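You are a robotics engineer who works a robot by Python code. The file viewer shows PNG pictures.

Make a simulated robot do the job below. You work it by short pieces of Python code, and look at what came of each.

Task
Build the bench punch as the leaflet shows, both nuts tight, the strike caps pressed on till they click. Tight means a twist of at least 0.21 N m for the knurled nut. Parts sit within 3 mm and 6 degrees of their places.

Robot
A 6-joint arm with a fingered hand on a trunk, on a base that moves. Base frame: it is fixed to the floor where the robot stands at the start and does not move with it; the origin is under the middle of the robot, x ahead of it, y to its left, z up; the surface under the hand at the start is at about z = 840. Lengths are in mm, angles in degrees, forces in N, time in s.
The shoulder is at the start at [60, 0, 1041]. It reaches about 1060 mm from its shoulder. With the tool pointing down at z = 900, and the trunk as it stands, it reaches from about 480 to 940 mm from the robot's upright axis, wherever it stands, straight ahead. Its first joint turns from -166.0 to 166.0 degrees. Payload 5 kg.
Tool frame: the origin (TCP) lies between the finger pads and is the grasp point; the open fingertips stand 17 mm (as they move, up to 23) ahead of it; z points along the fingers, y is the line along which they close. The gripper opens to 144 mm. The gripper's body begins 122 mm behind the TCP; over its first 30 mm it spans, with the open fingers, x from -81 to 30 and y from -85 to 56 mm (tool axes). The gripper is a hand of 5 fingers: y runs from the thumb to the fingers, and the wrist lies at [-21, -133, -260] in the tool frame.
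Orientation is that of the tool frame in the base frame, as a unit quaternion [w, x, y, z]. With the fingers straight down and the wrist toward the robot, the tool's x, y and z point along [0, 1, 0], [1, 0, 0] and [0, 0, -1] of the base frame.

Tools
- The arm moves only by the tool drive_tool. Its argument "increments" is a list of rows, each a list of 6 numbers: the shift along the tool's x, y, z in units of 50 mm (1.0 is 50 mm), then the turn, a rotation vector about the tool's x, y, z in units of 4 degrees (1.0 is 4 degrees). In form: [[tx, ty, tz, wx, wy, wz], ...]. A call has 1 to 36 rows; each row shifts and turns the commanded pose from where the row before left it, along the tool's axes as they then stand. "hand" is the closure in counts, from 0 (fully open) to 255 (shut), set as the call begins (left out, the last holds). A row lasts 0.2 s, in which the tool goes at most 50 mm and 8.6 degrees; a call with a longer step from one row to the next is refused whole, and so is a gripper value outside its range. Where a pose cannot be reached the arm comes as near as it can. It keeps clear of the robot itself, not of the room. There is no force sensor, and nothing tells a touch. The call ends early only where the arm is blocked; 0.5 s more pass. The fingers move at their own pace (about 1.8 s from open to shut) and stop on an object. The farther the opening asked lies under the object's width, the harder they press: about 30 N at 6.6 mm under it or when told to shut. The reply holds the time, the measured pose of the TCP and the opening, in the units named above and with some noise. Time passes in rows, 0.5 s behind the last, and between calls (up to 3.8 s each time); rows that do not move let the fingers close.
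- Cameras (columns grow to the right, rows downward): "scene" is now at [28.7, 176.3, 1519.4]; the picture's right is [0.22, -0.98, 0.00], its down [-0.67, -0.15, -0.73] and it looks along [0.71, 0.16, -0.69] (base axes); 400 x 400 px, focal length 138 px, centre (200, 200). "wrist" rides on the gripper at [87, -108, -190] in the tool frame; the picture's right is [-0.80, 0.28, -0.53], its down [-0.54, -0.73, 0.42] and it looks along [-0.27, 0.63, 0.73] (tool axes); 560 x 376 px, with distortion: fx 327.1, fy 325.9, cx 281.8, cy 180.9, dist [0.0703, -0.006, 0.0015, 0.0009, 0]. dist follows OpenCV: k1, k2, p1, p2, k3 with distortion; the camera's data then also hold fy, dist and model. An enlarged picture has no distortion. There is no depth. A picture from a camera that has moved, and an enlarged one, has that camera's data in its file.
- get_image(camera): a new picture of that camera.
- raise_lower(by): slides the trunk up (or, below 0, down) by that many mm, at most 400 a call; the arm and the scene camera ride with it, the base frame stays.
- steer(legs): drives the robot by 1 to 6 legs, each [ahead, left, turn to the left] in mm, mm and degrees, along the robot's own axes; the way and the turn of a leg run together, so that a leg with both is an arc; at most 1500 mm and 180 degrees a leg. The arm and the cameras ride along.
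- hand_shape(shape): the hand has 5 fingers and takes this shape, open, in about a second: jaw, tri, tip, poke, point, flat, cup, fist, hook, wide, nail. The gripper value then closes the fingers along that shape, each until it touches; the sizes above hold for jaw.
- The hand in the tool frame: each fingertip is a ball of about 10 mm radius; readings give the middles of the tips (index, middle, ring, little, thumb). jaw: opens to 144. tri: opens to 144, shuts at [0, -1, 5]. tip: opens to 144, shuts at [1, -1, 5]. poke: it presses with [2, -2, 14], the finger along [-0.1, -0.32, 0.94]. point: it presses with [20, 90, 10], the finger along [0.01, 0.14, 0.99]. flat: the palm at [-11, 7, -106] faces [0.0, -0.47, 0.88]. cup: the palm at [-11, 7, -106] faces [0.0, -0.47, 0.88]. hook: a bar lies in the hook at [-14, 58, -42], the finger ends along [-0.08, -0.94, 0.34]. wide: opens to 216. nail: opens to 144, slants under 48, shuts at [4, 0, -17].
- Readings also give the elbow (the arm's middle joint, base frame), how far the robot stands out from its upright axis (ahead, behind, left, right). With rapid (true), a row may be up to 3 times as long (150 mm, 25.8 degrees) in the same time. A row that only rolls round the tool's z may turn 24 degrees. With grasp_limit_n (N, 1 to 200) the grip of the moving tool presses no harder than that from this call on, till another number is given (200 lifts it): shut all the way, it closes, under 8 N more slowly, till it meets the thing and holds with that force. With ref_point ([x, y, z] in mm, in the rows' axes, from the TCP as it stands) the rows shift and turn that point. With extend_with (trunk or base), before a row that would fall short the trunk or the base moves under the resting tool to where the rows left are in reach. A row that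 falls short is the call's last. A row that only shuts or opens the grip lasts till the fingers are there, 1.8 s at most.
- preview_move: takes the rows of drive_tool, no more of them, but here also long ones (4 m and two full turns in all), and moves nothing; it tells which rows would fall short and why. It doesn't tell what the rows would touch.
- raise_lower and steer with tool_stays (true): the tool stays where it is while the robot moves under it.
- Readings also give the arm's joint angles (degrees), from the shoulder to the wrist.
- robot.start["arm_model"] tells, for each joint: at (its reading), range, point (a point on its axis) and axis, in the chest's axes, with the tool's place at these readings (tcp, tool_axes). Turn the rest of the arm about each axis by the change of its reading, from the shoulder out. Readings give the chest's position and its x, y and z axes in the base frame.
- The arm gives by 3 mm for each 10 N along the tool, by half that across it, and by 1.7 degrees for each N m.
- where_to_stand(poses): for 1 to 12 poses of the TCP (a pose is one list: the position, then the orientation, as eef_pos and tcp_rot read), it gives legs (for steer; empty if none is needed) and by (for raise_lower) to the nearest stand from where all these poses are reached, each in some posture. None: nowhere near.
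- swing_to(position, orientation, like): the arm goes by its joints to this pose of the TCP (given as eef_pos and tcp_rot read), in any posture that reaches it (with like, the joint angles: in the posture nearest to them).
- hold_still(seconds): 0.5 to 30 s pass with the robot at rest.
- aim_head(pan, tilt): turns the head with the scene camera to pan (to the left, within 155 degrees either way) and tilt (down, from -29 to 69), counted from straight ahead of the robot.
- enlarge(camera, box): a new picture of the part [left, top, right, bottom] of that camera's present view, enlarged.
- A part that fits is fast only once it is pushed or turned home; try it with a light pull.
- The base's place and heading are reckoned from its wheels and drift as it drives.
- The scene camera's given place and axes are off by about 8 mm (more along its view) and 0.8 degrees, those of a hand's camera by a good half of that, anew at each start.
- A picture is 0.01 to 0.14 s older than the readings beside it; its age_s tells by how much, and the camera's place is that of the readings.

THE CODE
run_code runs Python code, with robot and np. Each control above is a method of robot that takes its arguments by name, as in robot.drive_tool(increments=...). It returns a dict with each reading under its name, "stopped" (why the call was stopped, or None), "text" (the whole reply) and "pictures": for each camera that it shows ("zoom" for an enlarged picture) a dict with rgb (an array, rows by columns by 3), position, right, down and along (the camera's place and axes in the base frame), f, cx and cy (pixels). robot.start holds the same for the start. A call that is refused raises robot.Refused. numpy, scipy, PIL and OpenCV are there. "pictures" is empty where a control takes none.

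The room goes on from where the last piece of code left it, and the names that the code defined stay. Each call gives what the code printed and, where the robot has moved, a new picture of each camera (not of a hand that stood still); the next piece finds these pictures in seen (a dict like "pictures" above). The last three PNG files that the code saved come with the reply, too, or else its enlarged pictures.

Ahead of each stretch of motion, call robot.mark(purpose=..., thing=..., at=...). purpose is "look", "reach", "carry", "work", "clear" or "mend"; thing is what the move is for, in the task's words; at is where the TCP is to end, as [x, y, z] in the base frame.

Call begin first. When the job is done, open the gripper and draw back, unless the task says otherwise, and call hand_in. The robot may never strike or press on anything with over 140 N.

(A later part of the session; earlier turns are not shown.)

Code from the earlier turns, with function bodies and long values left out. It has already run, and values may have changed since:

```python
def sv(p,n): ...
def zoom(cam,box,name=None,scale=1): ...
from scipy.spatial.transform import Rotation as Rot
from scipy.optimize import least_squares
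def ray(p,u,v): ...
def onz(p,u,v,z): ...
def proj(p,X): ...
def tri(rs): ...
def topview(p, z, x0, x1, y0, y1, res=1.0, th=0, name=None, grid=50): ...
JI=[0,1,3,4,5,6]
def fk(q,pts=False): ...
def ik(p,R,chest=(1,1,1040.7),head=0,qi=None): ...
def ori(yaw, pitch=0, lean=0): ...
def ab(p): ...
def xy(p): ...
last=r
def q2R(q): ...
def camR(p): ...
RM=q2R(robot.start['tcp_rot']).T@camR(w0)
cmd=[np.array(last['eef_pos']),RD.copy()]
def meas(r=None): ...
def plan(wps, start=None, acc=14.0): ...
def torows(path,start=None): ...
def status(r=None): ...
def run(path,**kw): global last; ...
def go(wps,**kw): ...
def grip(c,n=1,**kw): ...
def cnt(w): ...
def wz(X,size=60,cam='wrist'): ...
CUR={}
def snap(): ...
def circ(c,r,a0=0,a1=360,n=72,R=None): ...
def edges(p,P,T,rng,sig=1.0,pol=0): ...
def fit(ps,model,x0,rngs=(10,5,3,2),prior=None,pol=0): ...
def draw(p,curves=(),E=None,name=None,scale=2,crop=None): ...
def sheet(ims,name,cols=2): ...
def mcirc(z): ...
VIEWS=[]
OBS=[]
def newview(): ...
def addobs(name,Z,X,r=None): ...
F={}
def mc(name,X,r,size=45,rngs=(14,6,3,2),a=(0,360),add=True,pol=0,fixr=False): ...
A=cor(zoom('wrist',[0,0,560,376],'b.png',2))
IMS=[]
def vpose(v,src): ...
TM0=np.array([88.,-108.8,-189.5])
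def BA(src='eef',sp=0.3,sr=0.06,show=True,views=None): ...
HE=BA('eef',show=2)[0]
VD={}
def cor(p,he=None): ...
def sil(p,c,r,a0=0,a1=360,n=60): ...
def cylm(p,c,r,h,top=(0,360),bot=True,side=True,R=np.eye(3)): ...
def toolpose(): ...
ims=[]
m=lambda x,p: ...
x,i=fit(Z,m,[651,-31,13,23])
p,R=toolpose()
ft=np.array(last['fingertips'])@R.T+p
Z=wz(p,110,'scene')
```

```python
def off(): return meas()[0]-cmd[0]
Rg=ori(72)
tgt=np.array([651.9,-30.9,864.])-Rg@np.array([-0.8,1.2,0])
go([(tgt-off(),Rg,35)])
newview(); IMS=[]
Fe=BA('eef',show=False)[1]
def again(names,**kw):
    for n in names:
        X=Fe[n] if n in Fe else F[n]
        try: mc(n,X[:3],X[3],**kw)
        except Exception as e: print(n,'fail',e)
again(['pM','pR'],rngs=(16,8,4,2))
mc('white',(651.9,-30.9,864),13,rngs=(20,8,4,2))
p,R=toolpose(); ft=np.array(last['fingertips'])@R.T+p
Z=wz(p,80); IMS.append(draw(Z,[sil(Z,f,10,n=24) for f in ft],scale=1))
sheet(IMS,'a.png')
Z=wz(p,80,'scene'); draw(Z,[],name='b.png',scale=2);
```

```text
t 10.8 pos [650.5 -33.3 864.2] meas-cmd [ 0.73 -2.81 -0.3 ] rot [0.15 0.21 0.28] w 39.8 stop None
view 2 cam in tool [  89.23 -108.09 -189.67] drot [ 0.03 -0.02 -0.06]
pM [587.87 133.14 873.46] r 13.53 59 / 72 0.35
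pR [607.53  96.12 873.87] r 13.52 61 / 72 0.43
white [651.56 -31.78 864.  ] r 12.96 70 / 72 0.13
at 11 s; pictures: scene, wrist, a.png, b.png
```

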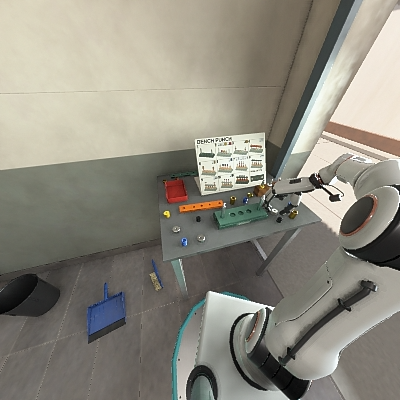

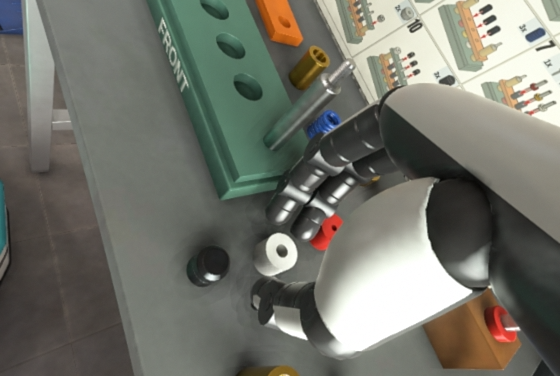

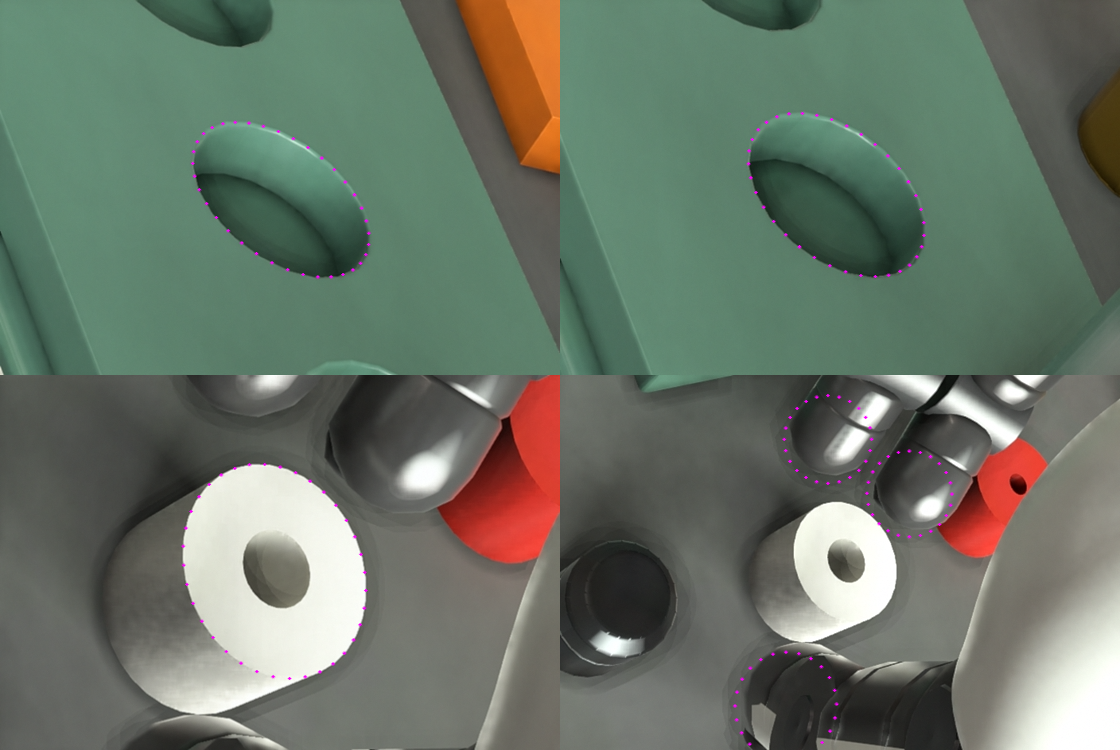

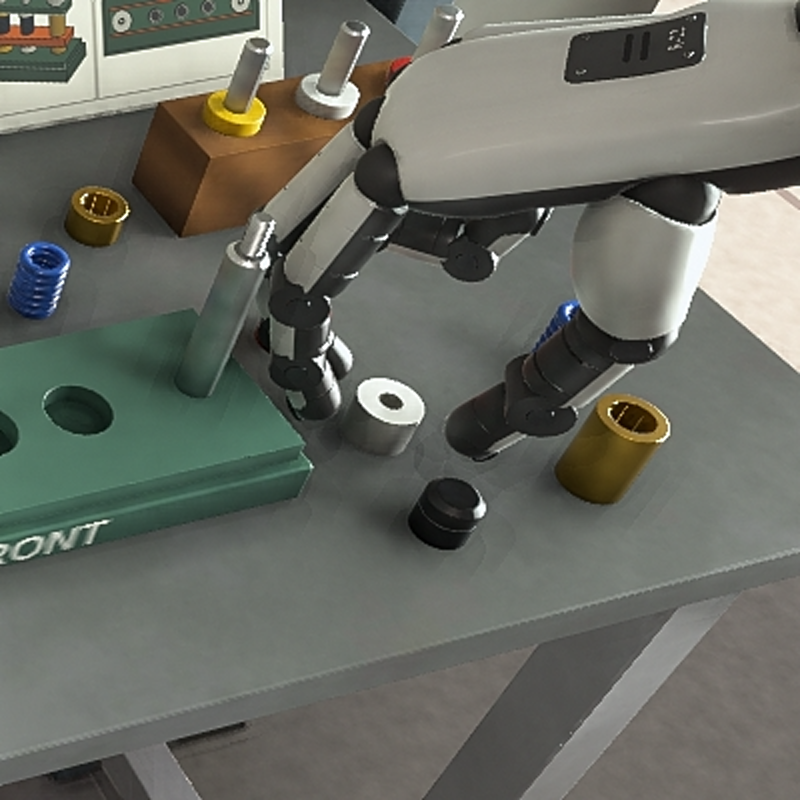

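```python
BA('eef',show=True);BA('cam',show=True);
for v in VIEWS:
    Rt=v['cR']@RM.T
    print(v['cmd'][1].T@(v['cp']-v['cmd'][0]),Rt.T@(v['cp']-v['cmd'][0]),np.degrees(Rot.from_matrix(Rt@v['cmd'][1].T).as_rotvec()), 'fk-meas',fk(v['q'][JI])[0]+np.array(last['chest position'])-v['p'])
print(last['text'])
```

```text
eef cost 14.3 nobs 18 HE [-0.32  0.03 -0.54 -0.63 -2.42  0.87] sd [0.24 0.22 0.34 2.41 2.43 2.79]
   long1 [678.37 176.53 880.15  12.87] [1.23 0.91 3.77 0.1 ]
   oh4 [629.12 292.49 852.59   6.67] [1.94 1.29 3.88 0.06]
   oh5 [650.62 243.74 853.14   8.55] [1.62 1.13 3.84 0.06]
   pL [568.33 171.59 871.92  13.66] [1.31 1.56 3.75 0.06]
   pM [588.12 134.4  872.46  13.63] [1.13 1.44 3.73 0.05]
   pR [607.94  97.35 872.8   13.63] [0.99 1.33 3.72 0.05]
   red [701.1   -1.46 863.57  12.99] [0.96 0.91 3.8  0.06]
   white [651.65 -31.52 863.68  12.97] [1.19 1.14 3.79 0.08]
  v 0 [-0.01 -0.    0.05  0.01 -0.    0.  ]
  v 1 [-0.03  0.01 -0.04 -0.08 -0.22 -0.  ]
  v 2 [ 0.02 -0.01 -0.    0.07  0.22  0.  ]
cam cost 13.9 nobs 18 HE [-0.28  0.12 -0.41 -0.39 -1.03  0.31] sd [0.23 0.22 0.33 2.39 2.31 2.75]
   long1 [677.6  174.48 881.89  12.82] [1.17 0.88 3.71 0.1 ]
   oh4 [628.77 289.94 854.83   6.63] [1.83 1.24 3.81 0.06]
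   oh5 [650.1  241.43 855.22   8.51] [1.54 1.08 3.77 0.06]
   pL [568.05 169.83 873.6   13.6 ] [1.26 1.47 3.69 0.06]
   pM [587.69 132.76 874.    13.57] [1.09 1.36 3.67 0.05]
   pR [607.36  95.82 874.29  13.57] [0.97 1.26 3.66 0.05]
   red [699.94  -2.83 865.01  12.94] [0.95 0.88 3.74 0.06]
   white [650.42 -32.74 865.46  12.89] [1.17 1.09 3.72 0.08]
  v 0 [-0.01 -0.01  0.03  0.01 -0.    0.11]
  v 1 [-0.02  0.   -0.05  0.05  0.1  -0.28]
  v 2 [ 0.01 -0.    0.01 -0.05 -0.09  0.16]
[  86.8 -107.8 -188.9] [  86.58 -108.25 -188.74] [ 0.01  0.07 -0.13] fk-meas [-0.67 -1.71 -0.96]
[  87.08 -110.94 -189.3 ] [  87.89 -110.24 -189.33] [0.13 0.07 0.23] fk-meas [-1.93 -0.66  0.37]
[  86.32 -111.22 -189.6 ] [  87.53 -110.54 -189.45] [0.17 0.19 0.22] fk-meas [-1.65  0.54 -0.03]
time_s: 10.8
eef_pos: [650.5, -33.3, 864.2]
tcp_rot: [-0.002, 0.154, 0.988, 0.001]
width: 39.8
shape: tri
fingertips: [[11.4, 28.8, 5.0], [-13.1, 29.0, 5.6], [-35.0, -10.0, -78.0], [-51.9, -12.7, -86.7], [-0.1, -30.4, 4.4]]
joint angles: [25.2, 12.8, 0.0, 96.0, 8.8, 95.2, -135.9]
elbow: [265.0, 3.8, 1222.7]
joints allow a turn about the tool's z of: [80.0, -30.0]
trunk travel left (down, up): [-290.0, 300.0]
robot x, y, heading: [100.9, 53.4, -0.2]
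stands out: [644.0, 319.0, 319.0, 319.0]
chest position: [100.6, 53.9, 882.5]
chest axes: [[1.0, -0.0004, -0.0009], [0.0004, 1.0, 0.0], [0.0009, -0.0001, 1.0]]
head pan, tilt: [12.5, 43.2]
at 11 s; pictures: none, as the robot has not moved
```

```python
def vpose(v,src):
    Rt=v['cR']@RM.T
    if src=='cam': return v['cp'],v['cR']
    if src=='eef': return v['p']+Rt@TM0,v['cR']
    return (v['cp']+v['p']+Rt@TM0)/2,v['cR']
run([(cmd[0]+[0,0.5,-1],cmd[1])]*4,hand=255,grasp_limit_n=14)
print(last['fingertips'])
newview(); IMS=[]
again(['pM','pR'],rngs=(16,8,4,2))
C,_=mc('white',(651.6,-31.5,863.7),13,rngs=(20,8,4,2),add=False)
p,R=toolpose(); print('die top in tool',R.T@(C-p))
ft=np.array(last['fingertips'])@R.T+p
Z=wz(p,80); IMS.append(draw(Z,[sil(Z,f,10,n=24) for f in ft],scale=1))
sheet(IMS,'a.png')
Z=wz(p,80,'scene'); draw(Z,[],name='b.png',scale=2);
```

```text
t 12.0 pos [649.7 -30.6 864.3] meas-cmd [-0.07 -0.61  0.8 ] rot [0.24 0.08 0.28] w 18.8 stop None
[[11.9, 18.0, 5.9], [-13.5, 18.1, 6.6], [-35.0, -10.0, -78.0], [-51.9, -12.7, -86.7], [-0.8, -21.2, 4.5]]
view 3 cam in tool [  89.01 -110.64 -187.67] drot [-0.1   0.05 -0.18]
pM [587.93 136.29 873.46] r 13.56 60 / 72 0.41
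pR [607.61  99.07 873.87] r 13.58 60 / 72 0.41
white [651.53 -30.02 863.7 ] r 13.02 55 / 72 0.19
die top in tool [-1.56  1.12  0.6 ]
at 12 s; pictures: scene, wrist, a.png, b.png
```

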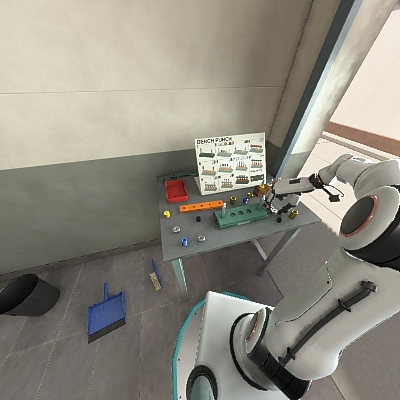

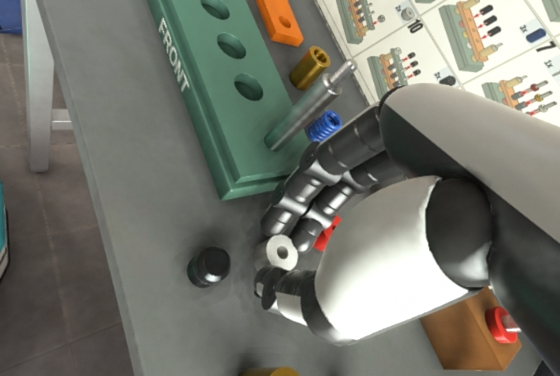

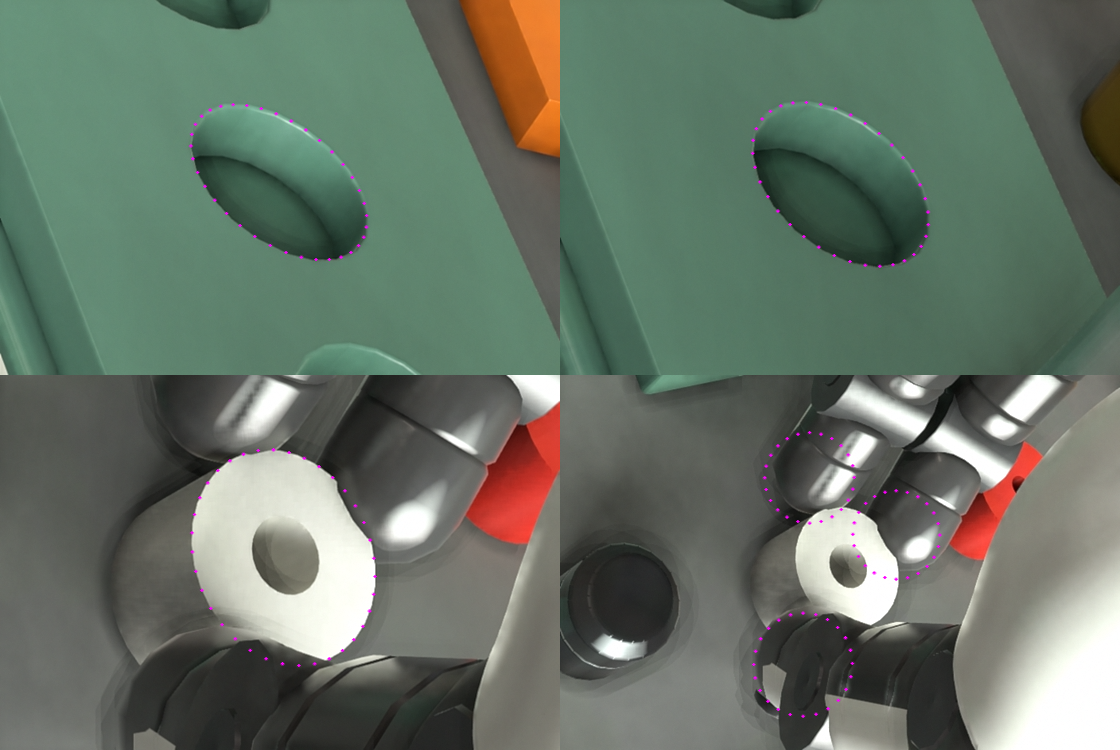

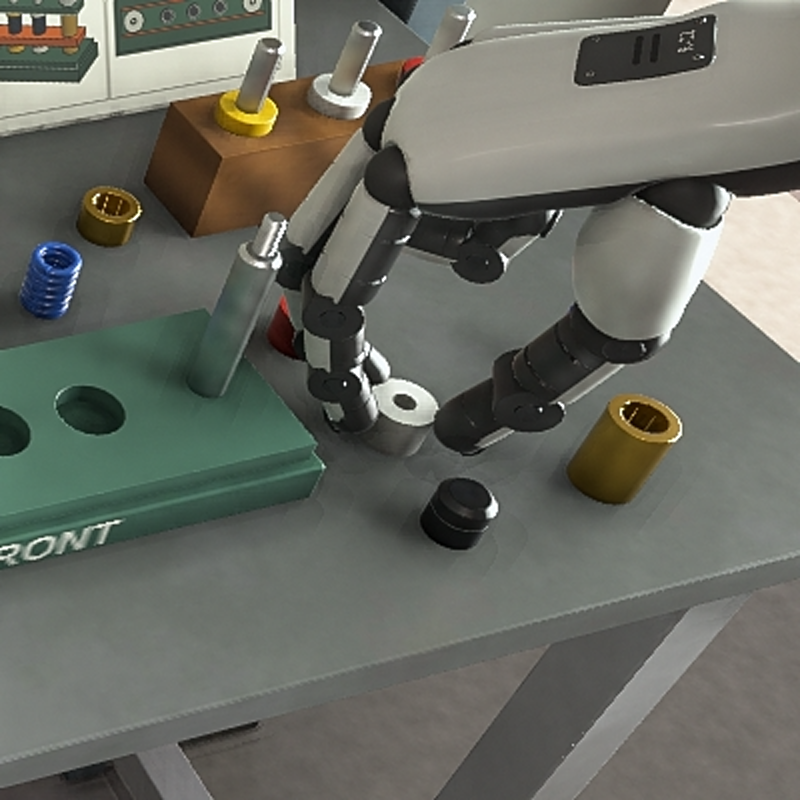

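```python
SRC='cam'
def cor(p,he=None):
    he=HE if he is None else he
    i=len(VIEWS)-1; pos,R=vpose(VIEWS[i],SRC); D=VD.get(i,np.zeros(6))
    q={k:v for k,v in p.items()}; q['position']=pos+R@he[3:]+D[3:]
    R2=Rot.from_rotvec(np.radians(D[:3])).as_matrix()@R@Rot.from_rotvec(np.radians(he[:3])).as_matrix()
    q['right'],q['down'],q['along']=R2.T; return q
TM0=np.array([87.3,-108.4,-189.7])
def toolpose():
    i=len(VIEWS)-1; v=VIEWS[i]; D=VD.get(i,np.zeros(6)); Rt=Rot.from_rotvec(np.radians(D[:3])).as_matrix()@v['cR']@RM.T
    return v['cp']+D[3:]-Rt@TM0,Rt
BA('eef',sp=0.8,show=True)
HE,Fe,VD=BA('cam',show=True)
IMS=[]
C,_=mc('white',(651.6,-31.5,Fe['white'][2]),13,rngs=(20,8,4,2),add=False)
p,R=toolpose(); print('die top in tool',R.T@(C-p),p,cmd[0])
zb=Fe['pR'][2]; u=(Fe['pR']-Fe['pL'])[:3]; u[2]=0; u/=np.linalg.norm(u); X=Fe['pM'][:3]+94*u
Z=wz(X+[0,0,50],110); m=lambda x,p:cylm(p,[x[0],x[1],zb+x[3]],x[2],x[3]); 
IMS.append(draw(Z,[circ(X+[0,0,h],8,n=24) for h in(0,60,70,80,90,100)],scale=2))
Z=wz(Fe['pR'][:3],40); IMS.append(draw(Z,[circ(Fe['pR'][:3]-[0,0,h],13.6) for h in(8,10)],scale=1))
sheet(IMS[1:],'a.png',1)
```

```text
eef cost 15.5 nobs 20 HE [-0.23  0.03 -0.42 -0.82 -2.01  0.53] sd [0.23 0.22 0.33 2.52 2.41 2.86]
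   long1 [678.55 176.67 881.42  12.85] [1.41 1.22 3.87 0.11]
   oh4 [629.46 292.42 854.37   6.65] [2.03 1.65 4.   0.06]
   oh5 [650.89 243.8  854.72   8.53] [1.75 1.46 3.96 0.07]
   pL [568.72 171.88 873.24  13.63] [1.57 1.68 3.85 0.07]
   pM [588.46 134.75 873.63  13.59] [1.41 1.57 3.83 0.07]
   pR [608.21  97.75 873.84  13.6 ] [1.28 1.47 3.82 0.07]
   red [701.15  -1.01 864.35  12.97] [1.19 1.16 3.92 0.07]
   white [651.62 -31.03 864.68  12.93] [1.39 1.33 3.91 0.09]
  v 0 [ 0.    0.01  0.04  0.1  -0.01 -0.02]
  v 1 [ 0.01 -0.   -0.04 -0.22  0.07 -0.02]
  v 2 [ 0.02 -0.    0.   -0.01  1.    0.25]
  v 3 [-0.03 -0.    0.    0.14 -1.1  -0.21]
cam cost 21.3 nobs 20 HE [-0.31  0.07 -0.38 -0.7  -0.75 -0.06] sd [0.23 0.22 0.32 2.39 2.3  2.75]
   long1 [677.46 174.74 880.15  12.87] [1.18 0.88 3.7  0.1 ]
   oh4 [628.46 290.68 852.94   6.66] [1.83 1.23 3.8  0.06]
   oh5 [649.86 241.97 853.33   8.54] [1.54 1.08 3.76 0.06]
   pL [567.46 170.1  872.02  13.65] [1.26 1.46 3.68 0.06]
   pM [587.17 132.9  872.41  13.61] [1.1  1.35 3.66 0.05]
   pR [606.9   95.83 872.63  13.61] [0.98 1.26 3.65 0.05]
   red [699.88  -3.23 863.12  12.99] [0.96 0.88 3.72 0.06]
   white [649.91 -33.41 864.25  12.92] [1.18 1.09 3.72 0.08]
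  v 0 [-0.02 -0.02  0.05  0.01  0.    0.15]
  v 1 [-0.05  0.03 -0.06 -0.02 -0.01 -0.44]
  v 2 [-0.06  0.04  0.02 -0.19 -0.21 -0.23]
  v 3 [ 0.11 -0.06 -0.01  0.21  0.21  0.6 ]
white [649.14 -34.35 864.25] r 12.88 56 / 72 0.17
die top in tool [-1.81 -1.51 -1.36] [647.88 -32.35 862.9 ] [649.77 -29.99 863.5 ]
at 12 s; pictures: a.png
```

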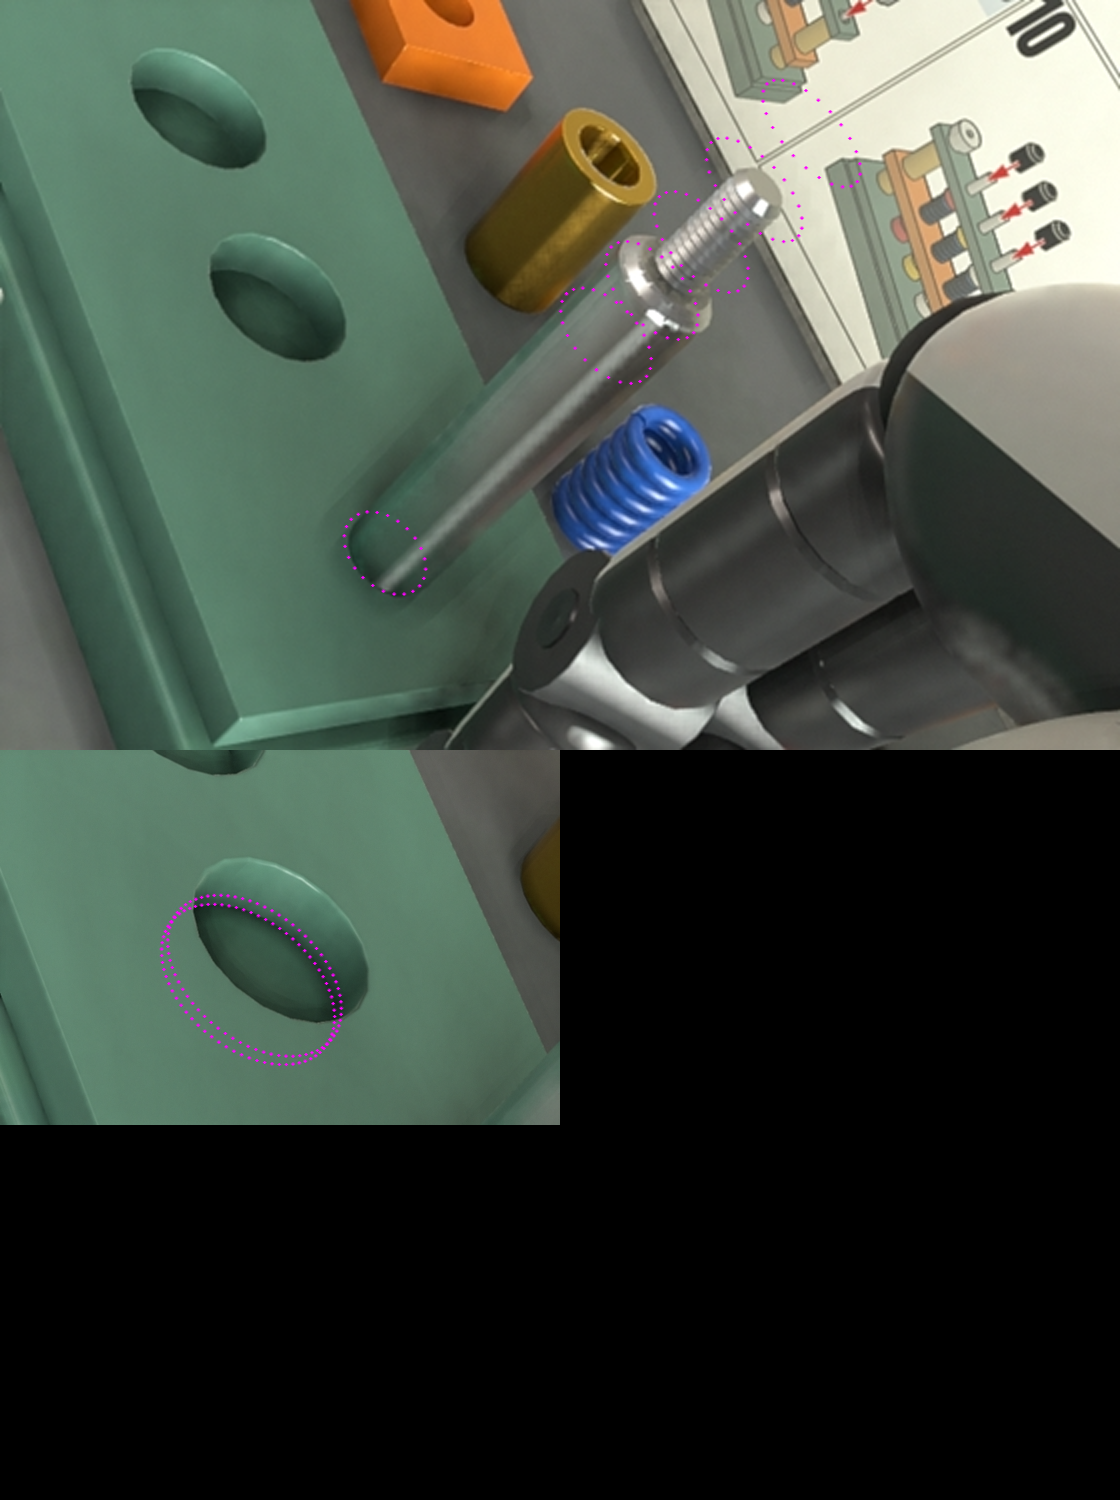

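```python
def vpose(v,src):
    Rt=v['cR']@RM.T
    if src=='cam': return v['cp'],v['cR']
    if src=='eef': return v['p']+Rt@TM0,v['cR']
    if src=='cmd': return v['cmd'][0]+Rt@TM0,v['cR']
    if src=='mix': return 0.6*v['cp']+0.4*(v['p']+Rt@TM0),v['cR']
for s in('cam','eef','cmd','mix'): BA(s,show=2)
p,R=toolpose(); held=R.T@(C-p); Rc=cmd[1]
d=np.r_[Fe['pR'][:2]-C[:2],0]; hov=cmd[0]+d; hov[2]=cmd[0][2]+(Fe['pR'][2]+4+20-C[2])
print(hov)
robot.mark(purpose='carry',thing='white die',at=[float(v) for v in hov-[0,0,8]])
go([(np.r_[cmd[0][:2],1003],Rc,40,25),(np.r_[hov[:2],1003],Rc,40,25),(hov,Rc,30)])
newview(); A=cor(zoom('wrist',[130,120,400,330],'a.png',2))
Z=wz(cmd[0]+[0,0,20],130,'scene'); draw(Z,[],name='b.png',scale=2.4);
```

```text
cam cost 21.3 nobs 20 HE [-0.31  0.07 -0.38 -0.7  -0.75 -0.06] sd [0.23 0.22 0.32 2.39 2.3  2.75]
eef cost 20.5 nobs 20 HE [-0.24 -0.01 -0.39 -0.52 -2.17  0.86] sd [0.23 0.22 0.32 2.38 2.35 2.78]
cmd cost 15.9 nobs 20 HE [-0.21  0.07 -0.37 -1.63 -1.07 -0.57] sd [0.22 0.22 0.32 2.41 2.29 2.77]
mix cost 15.8 nobs 20 HE [-0.28  0.04 -0.39 -0.65 -1.32  0.3 ] sd [0.22 0.22 0.32 2.38 2.31 2.75]
[607.53 100.19 895.88]
t 15.1 pos [607.4 100.4 895. ] meas-cmd [-0.13  0.21 -0.88] rot [0.24 0.08 0.28] w 17.6 stop None
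view 4 cam in tool [  88.14 -109.41 -190.17] drot [-0.11  0.03 -0.06]
at 15 s; pictures: scene, wrist, a.png, b.png
```

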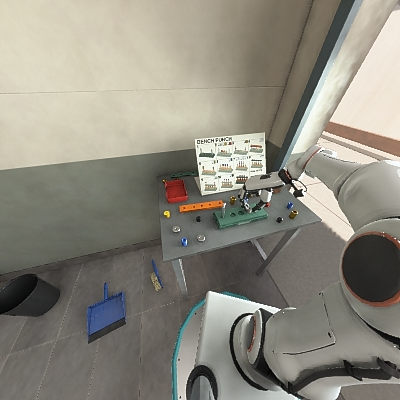

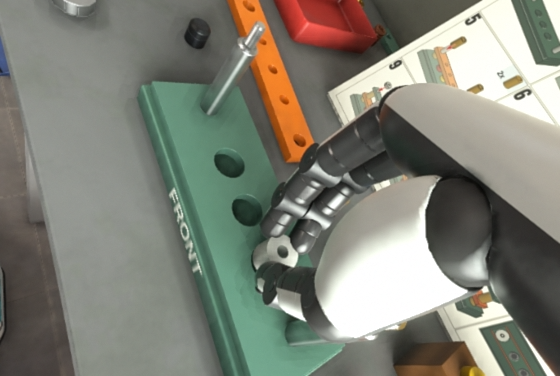

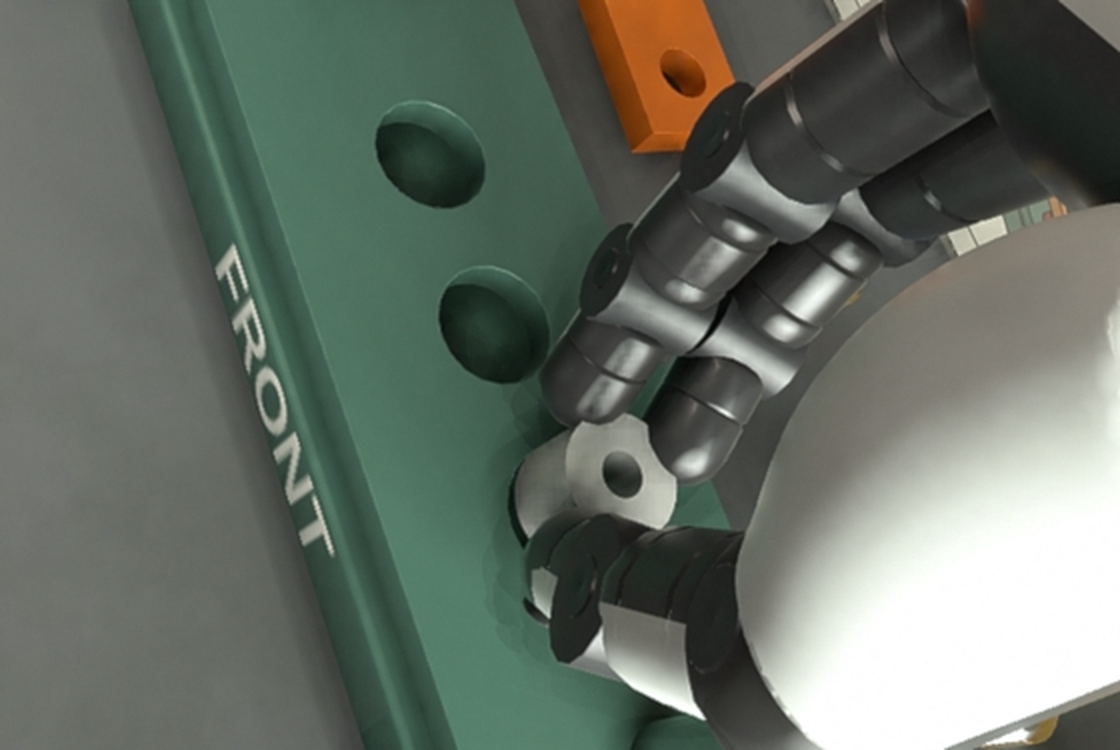

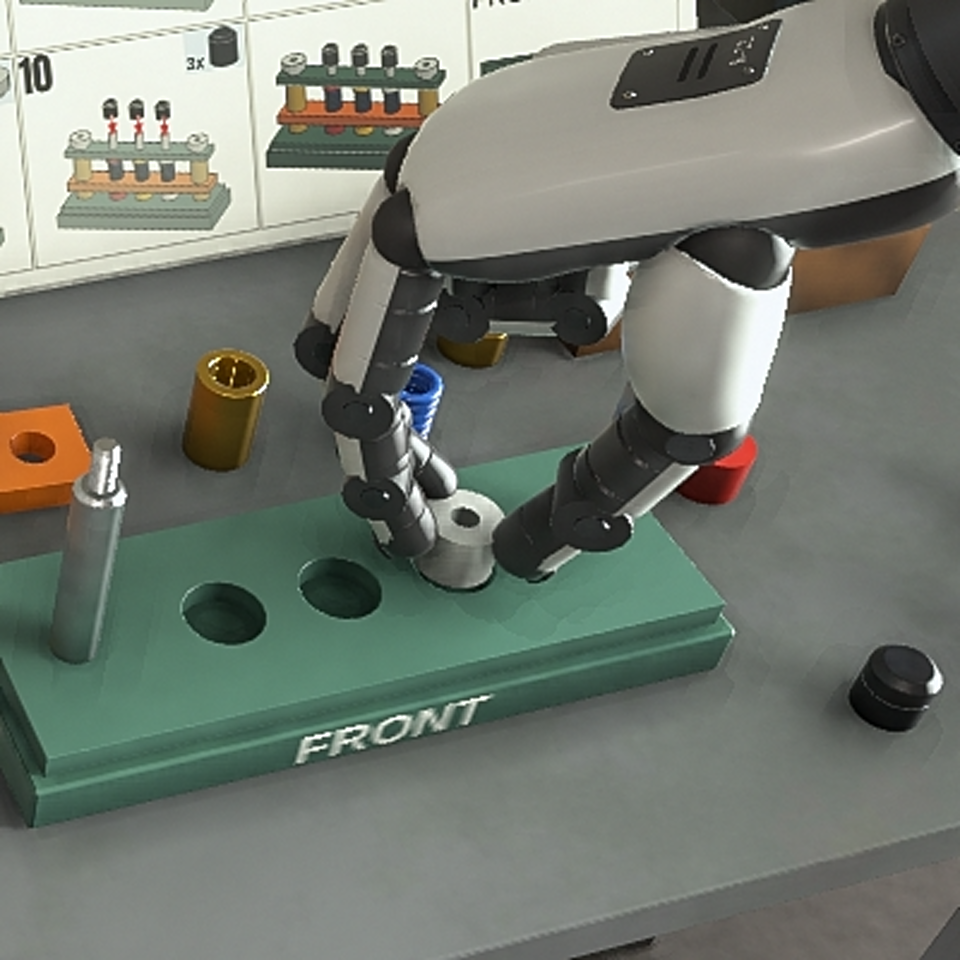

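```python
IMS=[]; again(['pL','pM','oh5','oh4'],rngs=(16,8,4,2))
SRC='mix'
HE,Fe,VD=BA(SRC,sp=0.4)
def tiltR(a,b): return Rot.from_rotvec(np.radians([a,b,0])).as_matrix()
def cat(*L): return np.vstack([l[0] for l in L]),np.vstack([l[1] for l in L])
p,R=toolpose(); C0=p+R@held
Z=wz(C0-[0,0,8],45)
def mdie(x,p,rh=4.3):
    Rt=tiltR(x[3],x[4]); return cat(cylm(p,x[:3],13,20,R=Rt),circ(x[:3],x[5],n=30,R=Rt))
x,i=fit(Z,mdie,[*C0,0,0,4.3],rngs=(12,6,3,2),prior=[9,9,1,2,2,1]); print(x,i['inl'],i['n'],i['med'],C0)
bot=x[:3]-20*tiltR(x[3],x[4])[:,2]; print('bottom',bot,'pocket',Fe['pR'],2*Fe['pM']-Fe['pL'])
draw(Z,[mdie(x,Z),circ(Fe['pR'][:3],13.6)],name='a.png',scale=2);
```

```text
pL [569.48 171.86 872.02] r 13.71 57 / 72 0.6
pM [589.21 134.55 872.41] r 13.66 54 / 72 0.42
oh5 [652.27 243.86 853.33] r 8.43 71 / 72 0.27
oh4 [630.76 293.02 852.94] r 6.73 65 / 72 0.2
mix cost 20.8 nobs 24 HE [-0.5   0.23  0.07 -2.   -3.09  0.26] sd [0.16 0.17 0.18 2.29 1.94 2.78]
   long1 [679.01 176.69 880.48  12.88] [0.86 0.75 3.78 0.1 ]
   oh4 [630.94 293.17 853.62   6.68] [1.1  1.   3.85 0.04]
   oh5 [651.98 244.24 853.8    8.48] [0.98 0.89 3.82 0.05]
   pL [568.87 173.06 872.47  13.67] [0.93 0.93 3.75 0.05]
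   pM [588.26 135.69 872.73  13.63] [0.87 0.88 3.74 0.04]
   pR [607.7   98.39 872.84  13.63] [0.85 0.85 3.74 0.05]
   red [699.92  -1.62 862.99  13.01] [0.9  0.78 3.81 0.05]
   white [649.77 -31.32 863.76  12.96] [1.07 0.8  3.84 0.08]
  v 0 [-0.01 -0.02  0.05  0.04  0.    0.3 ]
  v 1 [-0.02  0.02 -0.06  0.04  0.09 -0.2 ]
  v 2 [ 0.01  0.02  0.01 -0.15  0.33 -0.22]
  v 3 [ 0.02 -0.03 -0.01  0.21  0.02  0.33]
  v 4 [-0.03  0.    0.   -0.13 -0.5  -0.18]
[604.68  97.05 899.46  -6.71   4.07   4.05] 65 126 0.5757027320526398 [607.4   96.64 896.39]
bottom [603.26  94.72 879.64] pocket [607.7   98.39 872.84  13.63] [607.65  98.31 873.    13.59]
at 15 s; pictures: a.png
```

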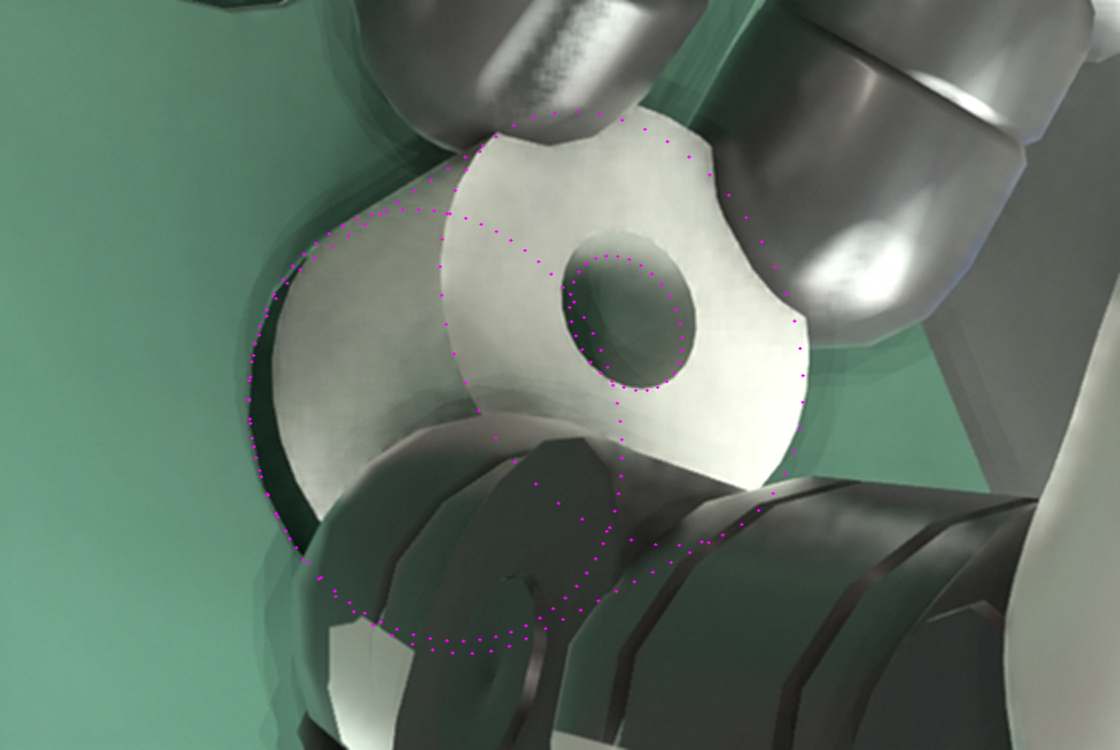

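```python
def pdist(p,P,pts):
    uv=proj(p,P); out=[]
    for q in pts:
        a=uv[:-1];b=uv[1:];d=b-a;t=np.clip(((q-a)*d).sum(1)/((d*d).sum(1)+1e-12),0,1);c=a+t[:,None]*d
        k=np.linalg.norm(q-c,axis=1).argmin(); out.append(np.linalg.norm(q-c[k])*np.sign(d[k,0]*(q-c[k])[1]-d[k,1]*(q-c[k])[0]))
    return np.array(out)
def sidel(p,c,r,h,R,s):
    d=R.T@(p['position']-c); az=np.arctan2(d[1],d[0]); a=az+s*np.arccos(r/np.hypot(d[0],d[1]))
    return c+R@np.array([r*np.cos(a),r*np.sin(a),0])-np.linspace(-.2,1.2,5)[:,None]*h*R[:,2]
top=np.array([(497,134),(455,195),(442,280),(458,365),(480,412),(750,490),(797,420),(810,350),(805,320),(710,146),(675,120),(640,106)])/2
hole=np.array([(562,290),(620,231),(696,315),(645,388)])/2; botp=np.array([(272,350),(280,305),(300,265),(285,450),(318,520)])/2; sd_=np.array([(360,208),(450,157)])/2
def f(x):
    Rt=tiltR(x[3],x[4]); c=x[:3]
    s=min((pdist(Z,sidel(Z,c,13,20,Rt,k),sd_) for k in(-1,1)),key=lambda a:abs(a).sum())
    return np.r_[pdist(Z,circ(c,13,0,359.9,200,Rt)[0],top),pdist(Z,circ(c,x[5],0,359.9,200,Rt)[0],hole),pdist(Z,circ(c-20*Rt[:,2],13,0,359.9,200,Rt)[0],botp),s,(x[2]-C0[2])/1.5]
s=least_squares(f,[*C0,0,0,5]); print(s.x,s.fun.round(1))
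x,i=fit(Z,mdie,s.x,rngs=(2,1.5),prior=[9,9,1,2,2,1]); print(x,i['inl'],i['n'],i['med'],C0)
bot=x[:3]-20*tiltR(x[3],x[4])[:,2]; print('bottom',bot,'pocket',Fe['pR'],last['fingertips'])
draw(Z,[mdie(x,Z),circ(Fe['pR'][:3],13.6)],name='a.png',scale=2);
```

```text
[607.74  99.76 894.82  -1.19   1.18   4.75] [-0.6  0.1 -0.2  0.1  0.1 -2.2 -0.3  1.5  0.1 -0.5  0.2 -0.4 -0.1 -0.5  0.6  0.  -0.   0.4 -0.3 -0.4  0.8  0.4 -0.3 -1. ]
[607.63  99.66 895.04  -1.64   0.72   4.75] 94 126 0.12026677883010178 [607.4   96.64 896.39]
bottom [607.38  99.09 875.05] pocket [607.7   98.39 872.84  13.63] [[12.5, 16.8, 5.9], [-12.3, 17.4, 4.2], [-35.5, -5.8, -93.5], [-52.4, -8.6, -100.2], [0.5, -18.9, 4.2]]
at 15 s; pictures: a.png
```

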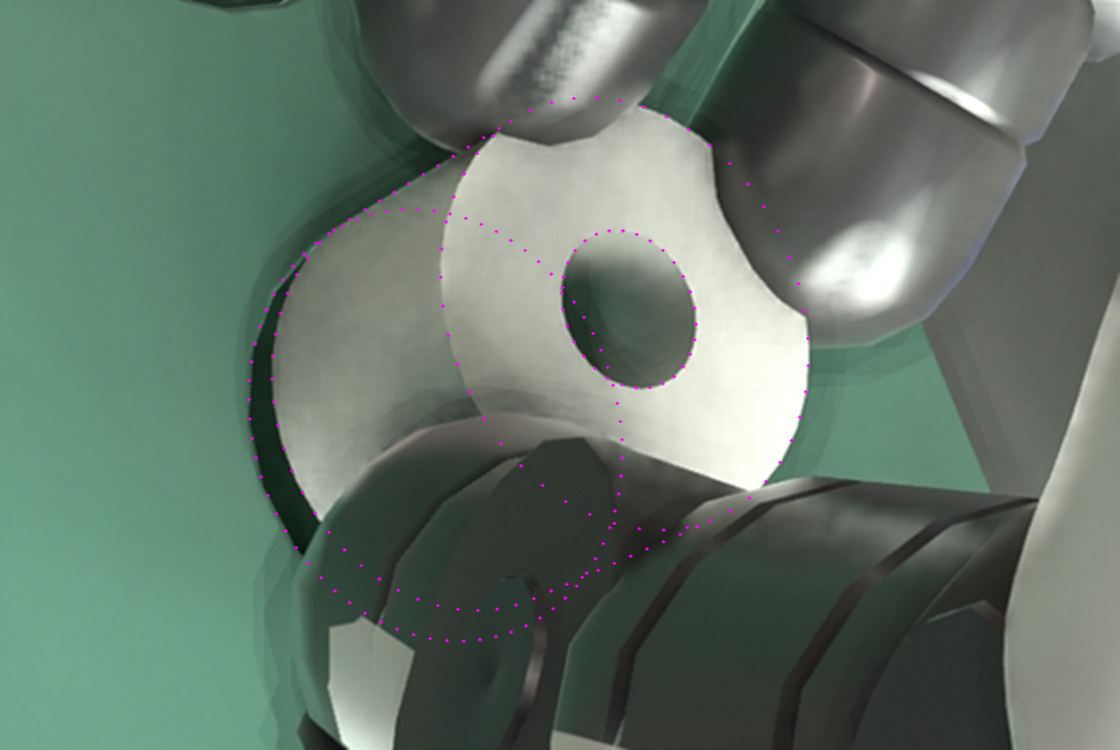

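```python
p,R=toolpose(); held=R.T@(x[:3]-p); xd=x.copy()
d=np.r_[Fe['pR'][:2]-bot[:2],0]
go([(cmd[0]+d-[0,0,0.5],None,3,0),(cmd[0]+d-[0,0,6.2],None,3)])
def relocate(names,sp=0.6,**kw):
    # find this view's pose error from known features
    global HE,Fe,VD
    again(names,**kw); HE,Fe,VD=BA(SRC,sp=sp,show=False); print('view corr',VD.get(len(VIEWS)-1),'HE',HE)
newview(); IMS=[]; relocate(['pL','pM','oh5'],rngs=(16,8,4,2))
p,R=toolpose(); C0=p+R@held; Z=wz(C0-[0,0,8],45)
def mdie2(x,p):
    Rt=tiltR(x[3],x[4]); return cat(cylm(p,x[:3],13,12,bot=False,R=Rt),circ(x[:3],x[5],n=60,R=Rt))
x,i=fit(Z,mdie2,[*C0,*xd[3:]],rngs=(6,3,2),prior=[9,9,1,2,2,.02]); print(x,i['inl'],i['n'],i['med'],C0)
draw(Z,[mdie2(x,Z),circ(Fe['pR'][:3],13.6)],name='a.png',scale=2);
```

```text
t 16.1 pos [606.7  98.8 890.3] meas-cmd [-1.14 -0.69  0.62] rot [0.13 0.1  0.28] w 17.6 stop None
view 5 cam in tool [  87.36 -107.45 -188.98] drot [ 0.03 -0.06 -0.02]
pL [569.5  175.29 872.47] r 13.77 55 / 72 0.51
pM [588.94 137.66 872.73] r 13.7 53 / 72 0.47
oh5 [653.18 246.91 853.8 ] r 8.46 70 / 72 0.23
view corr [-0.05  0.02  0.01 -0.07 -0.84 -0.75] HE [-0.44  0.19  0.11 -1.85 -2.75  0.18]
[607.94  98.88 888.99  -1.5    0.67   4.75] 100 128 0.08648080731594868 [608.5   99.82 888.88]
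at 16 s; pictures: scene, wrist, a.png
```

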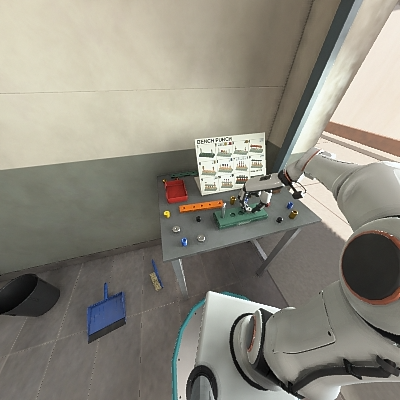

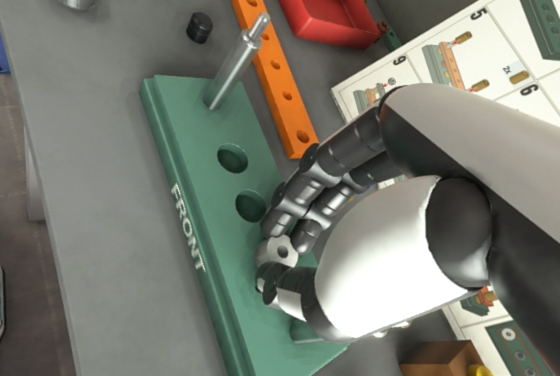

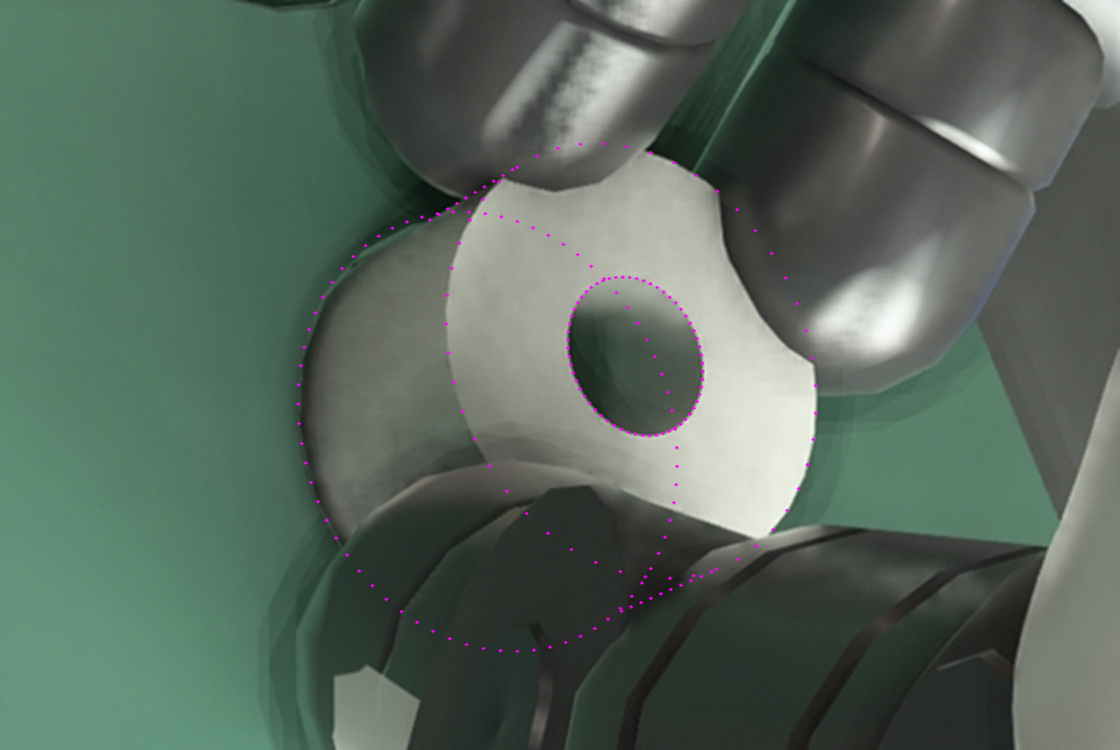

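```python
def hold(n): return [(cmd[0].copy(),cmd[1].copy())]*n
robot.mark(purpose='clear',thing='white die',at=[float(cmd[0][0]),float(cmd[0][1]),1000.])
grip(cnt(36),2)
Yd=np.array([525,484,863.])
robot.mark(purpose='reach',thing='yellow die',at=[525,484,864])
go([(np.r_[cmd[0][:2],1003],cmd[1],40,30),((550,300,1010),ori(52),45,80),(Yd+[0,0,75],ori(43),45)],hand=cnt(38))
newview(); A=cor(zoom('wrist',[0,0,560,376],'a.png',2))
Z=wz(Fe['pR'][:3],100,'scene'); draw(Z,[],name='b.png',scale=2);
```

```text
t 17.8 pos [606.3  98.9 890.5] meas-cmd [-1.54 -0.59  0.82] rot [ 0.11 -0.02  0.28] w 37.6 stop None
t 21.8 pos [524.3 482.6 937.3] meas-cmd [-0.7 -1.4 -0.7] rot [-0.06  0.15  0.08] w 39.5 stop None
view 6 cam in tool [  89.04 -108.55 -190.12] drot [-0.09 -0.04  0.02]
at 22 s; pictures: scene, wrist, a.png, b.png
```

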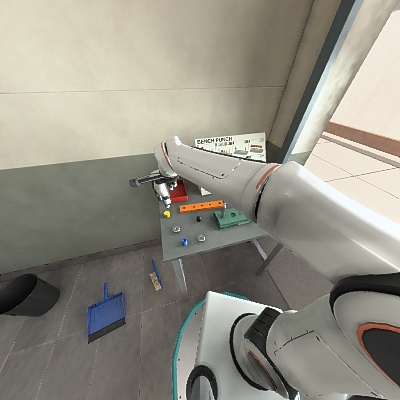

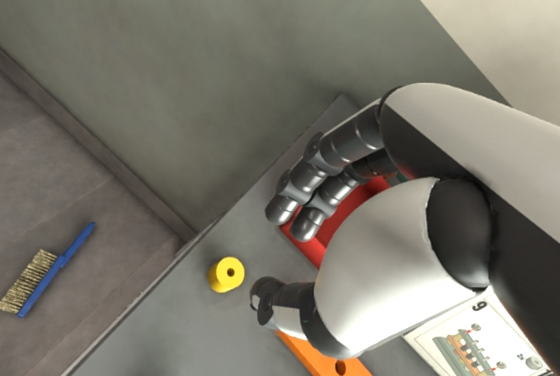

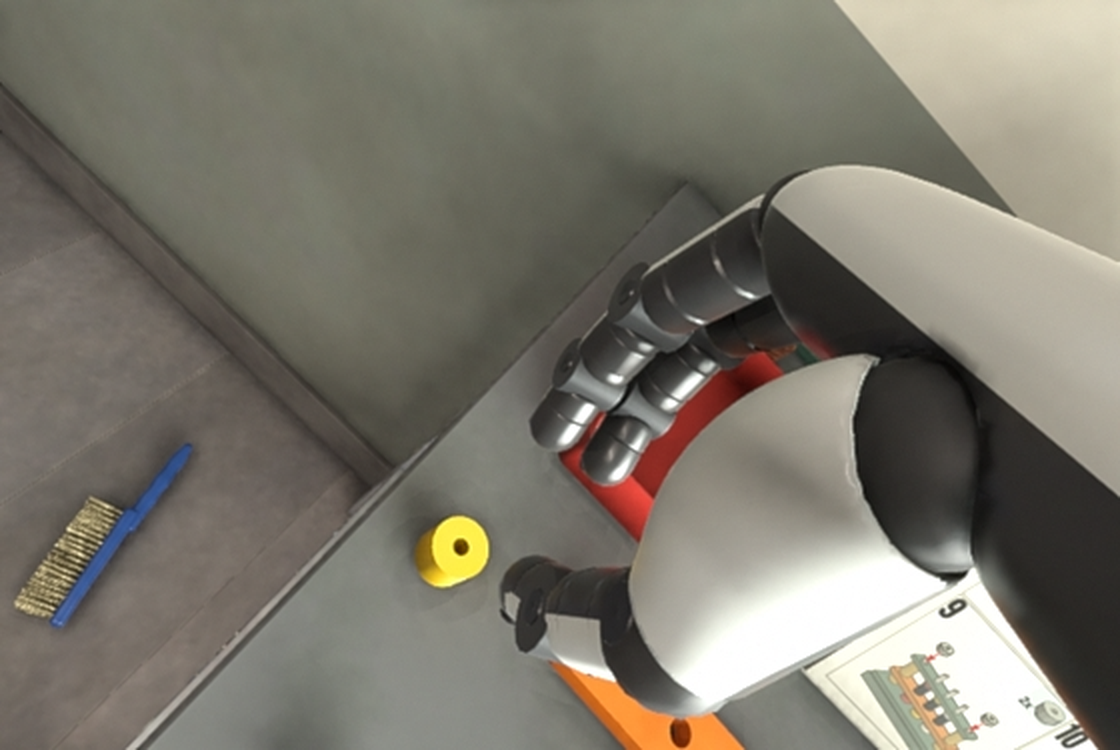

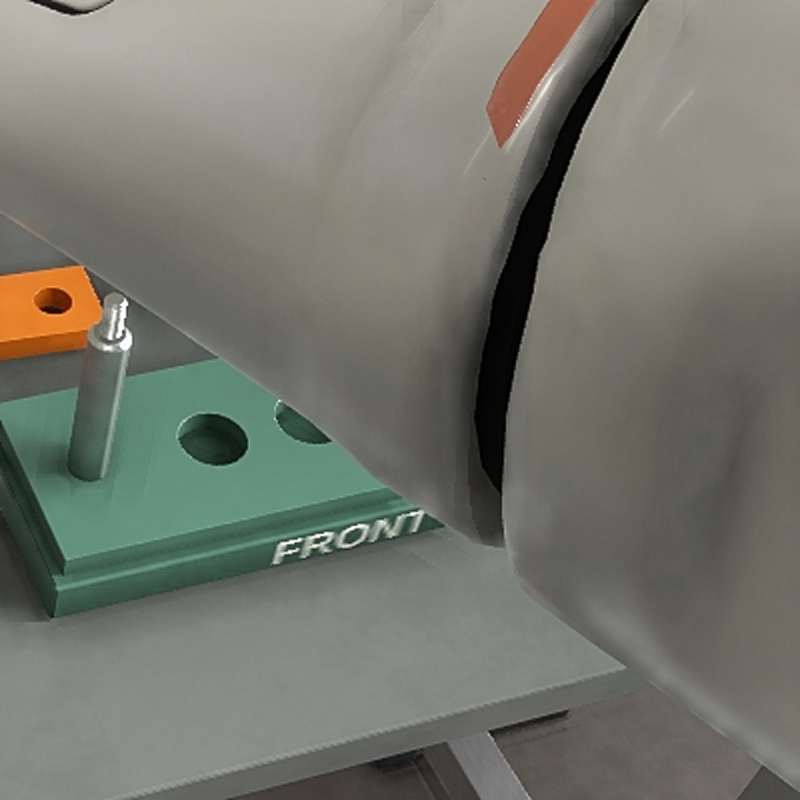

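```python
def toolpose(i=-1):
    i=i%len(VIEWS); v=VIEWS[i]; D=VD.get(i,np.zeros(6)); Rt=Rot.from_rotvec(np.radians(D[:3])).as_matrix()@v['cR']@RM.T
    return vpose(v,SRC)[0]+D[3:]-Rt@TM0,Rt
p5,R5=toolpose(5); print('white in tool',R5.T@(x[:3]-p5)); p3,R3=toolpose(3); print('at grasp',R3.T@(Fe['white'][:3]-p3))
print([ (toolpose(i)[0]-VIEWS[i]['cmd'][0]).round(1) for i in range(len(VIEWS))])
IMS=[]; C,rr=mc('yellow',onz(A,461/2,546/2,863.3),13)
mc('oh1',onz(A,680/2,733/2,853.8),8.5)
sheet(IMS,'a.png')
p,R=toolpose(); print(p,R.T@(C-p))
```

```text
white in tool [-0.92  0.79  0.11]
at grasp [-0.9   0.98 -0.11]
[array([ 0.3, -0.4,  0.1]), array([-0.1, -1.4, -0.6]), array([-0.4, -1.6, -0.5]), array([-1.1, -1.8,  0.1]), array([-1. , -0.8, -0.7]), array([-1. , -1.1, -0.6]), array([-1.4, -0.8, -0.4])]
yellow [520.03 486.26 863.3 ] r 12.98 72 / 72 0.11
oh1 [597.84 368.65 853.8 ] r 6.63 65 / 72 0.19
[523.6  483.16 937.61] [ 4.75 -0.25 74.3 ]
at 22 s; pictures: a.png
```

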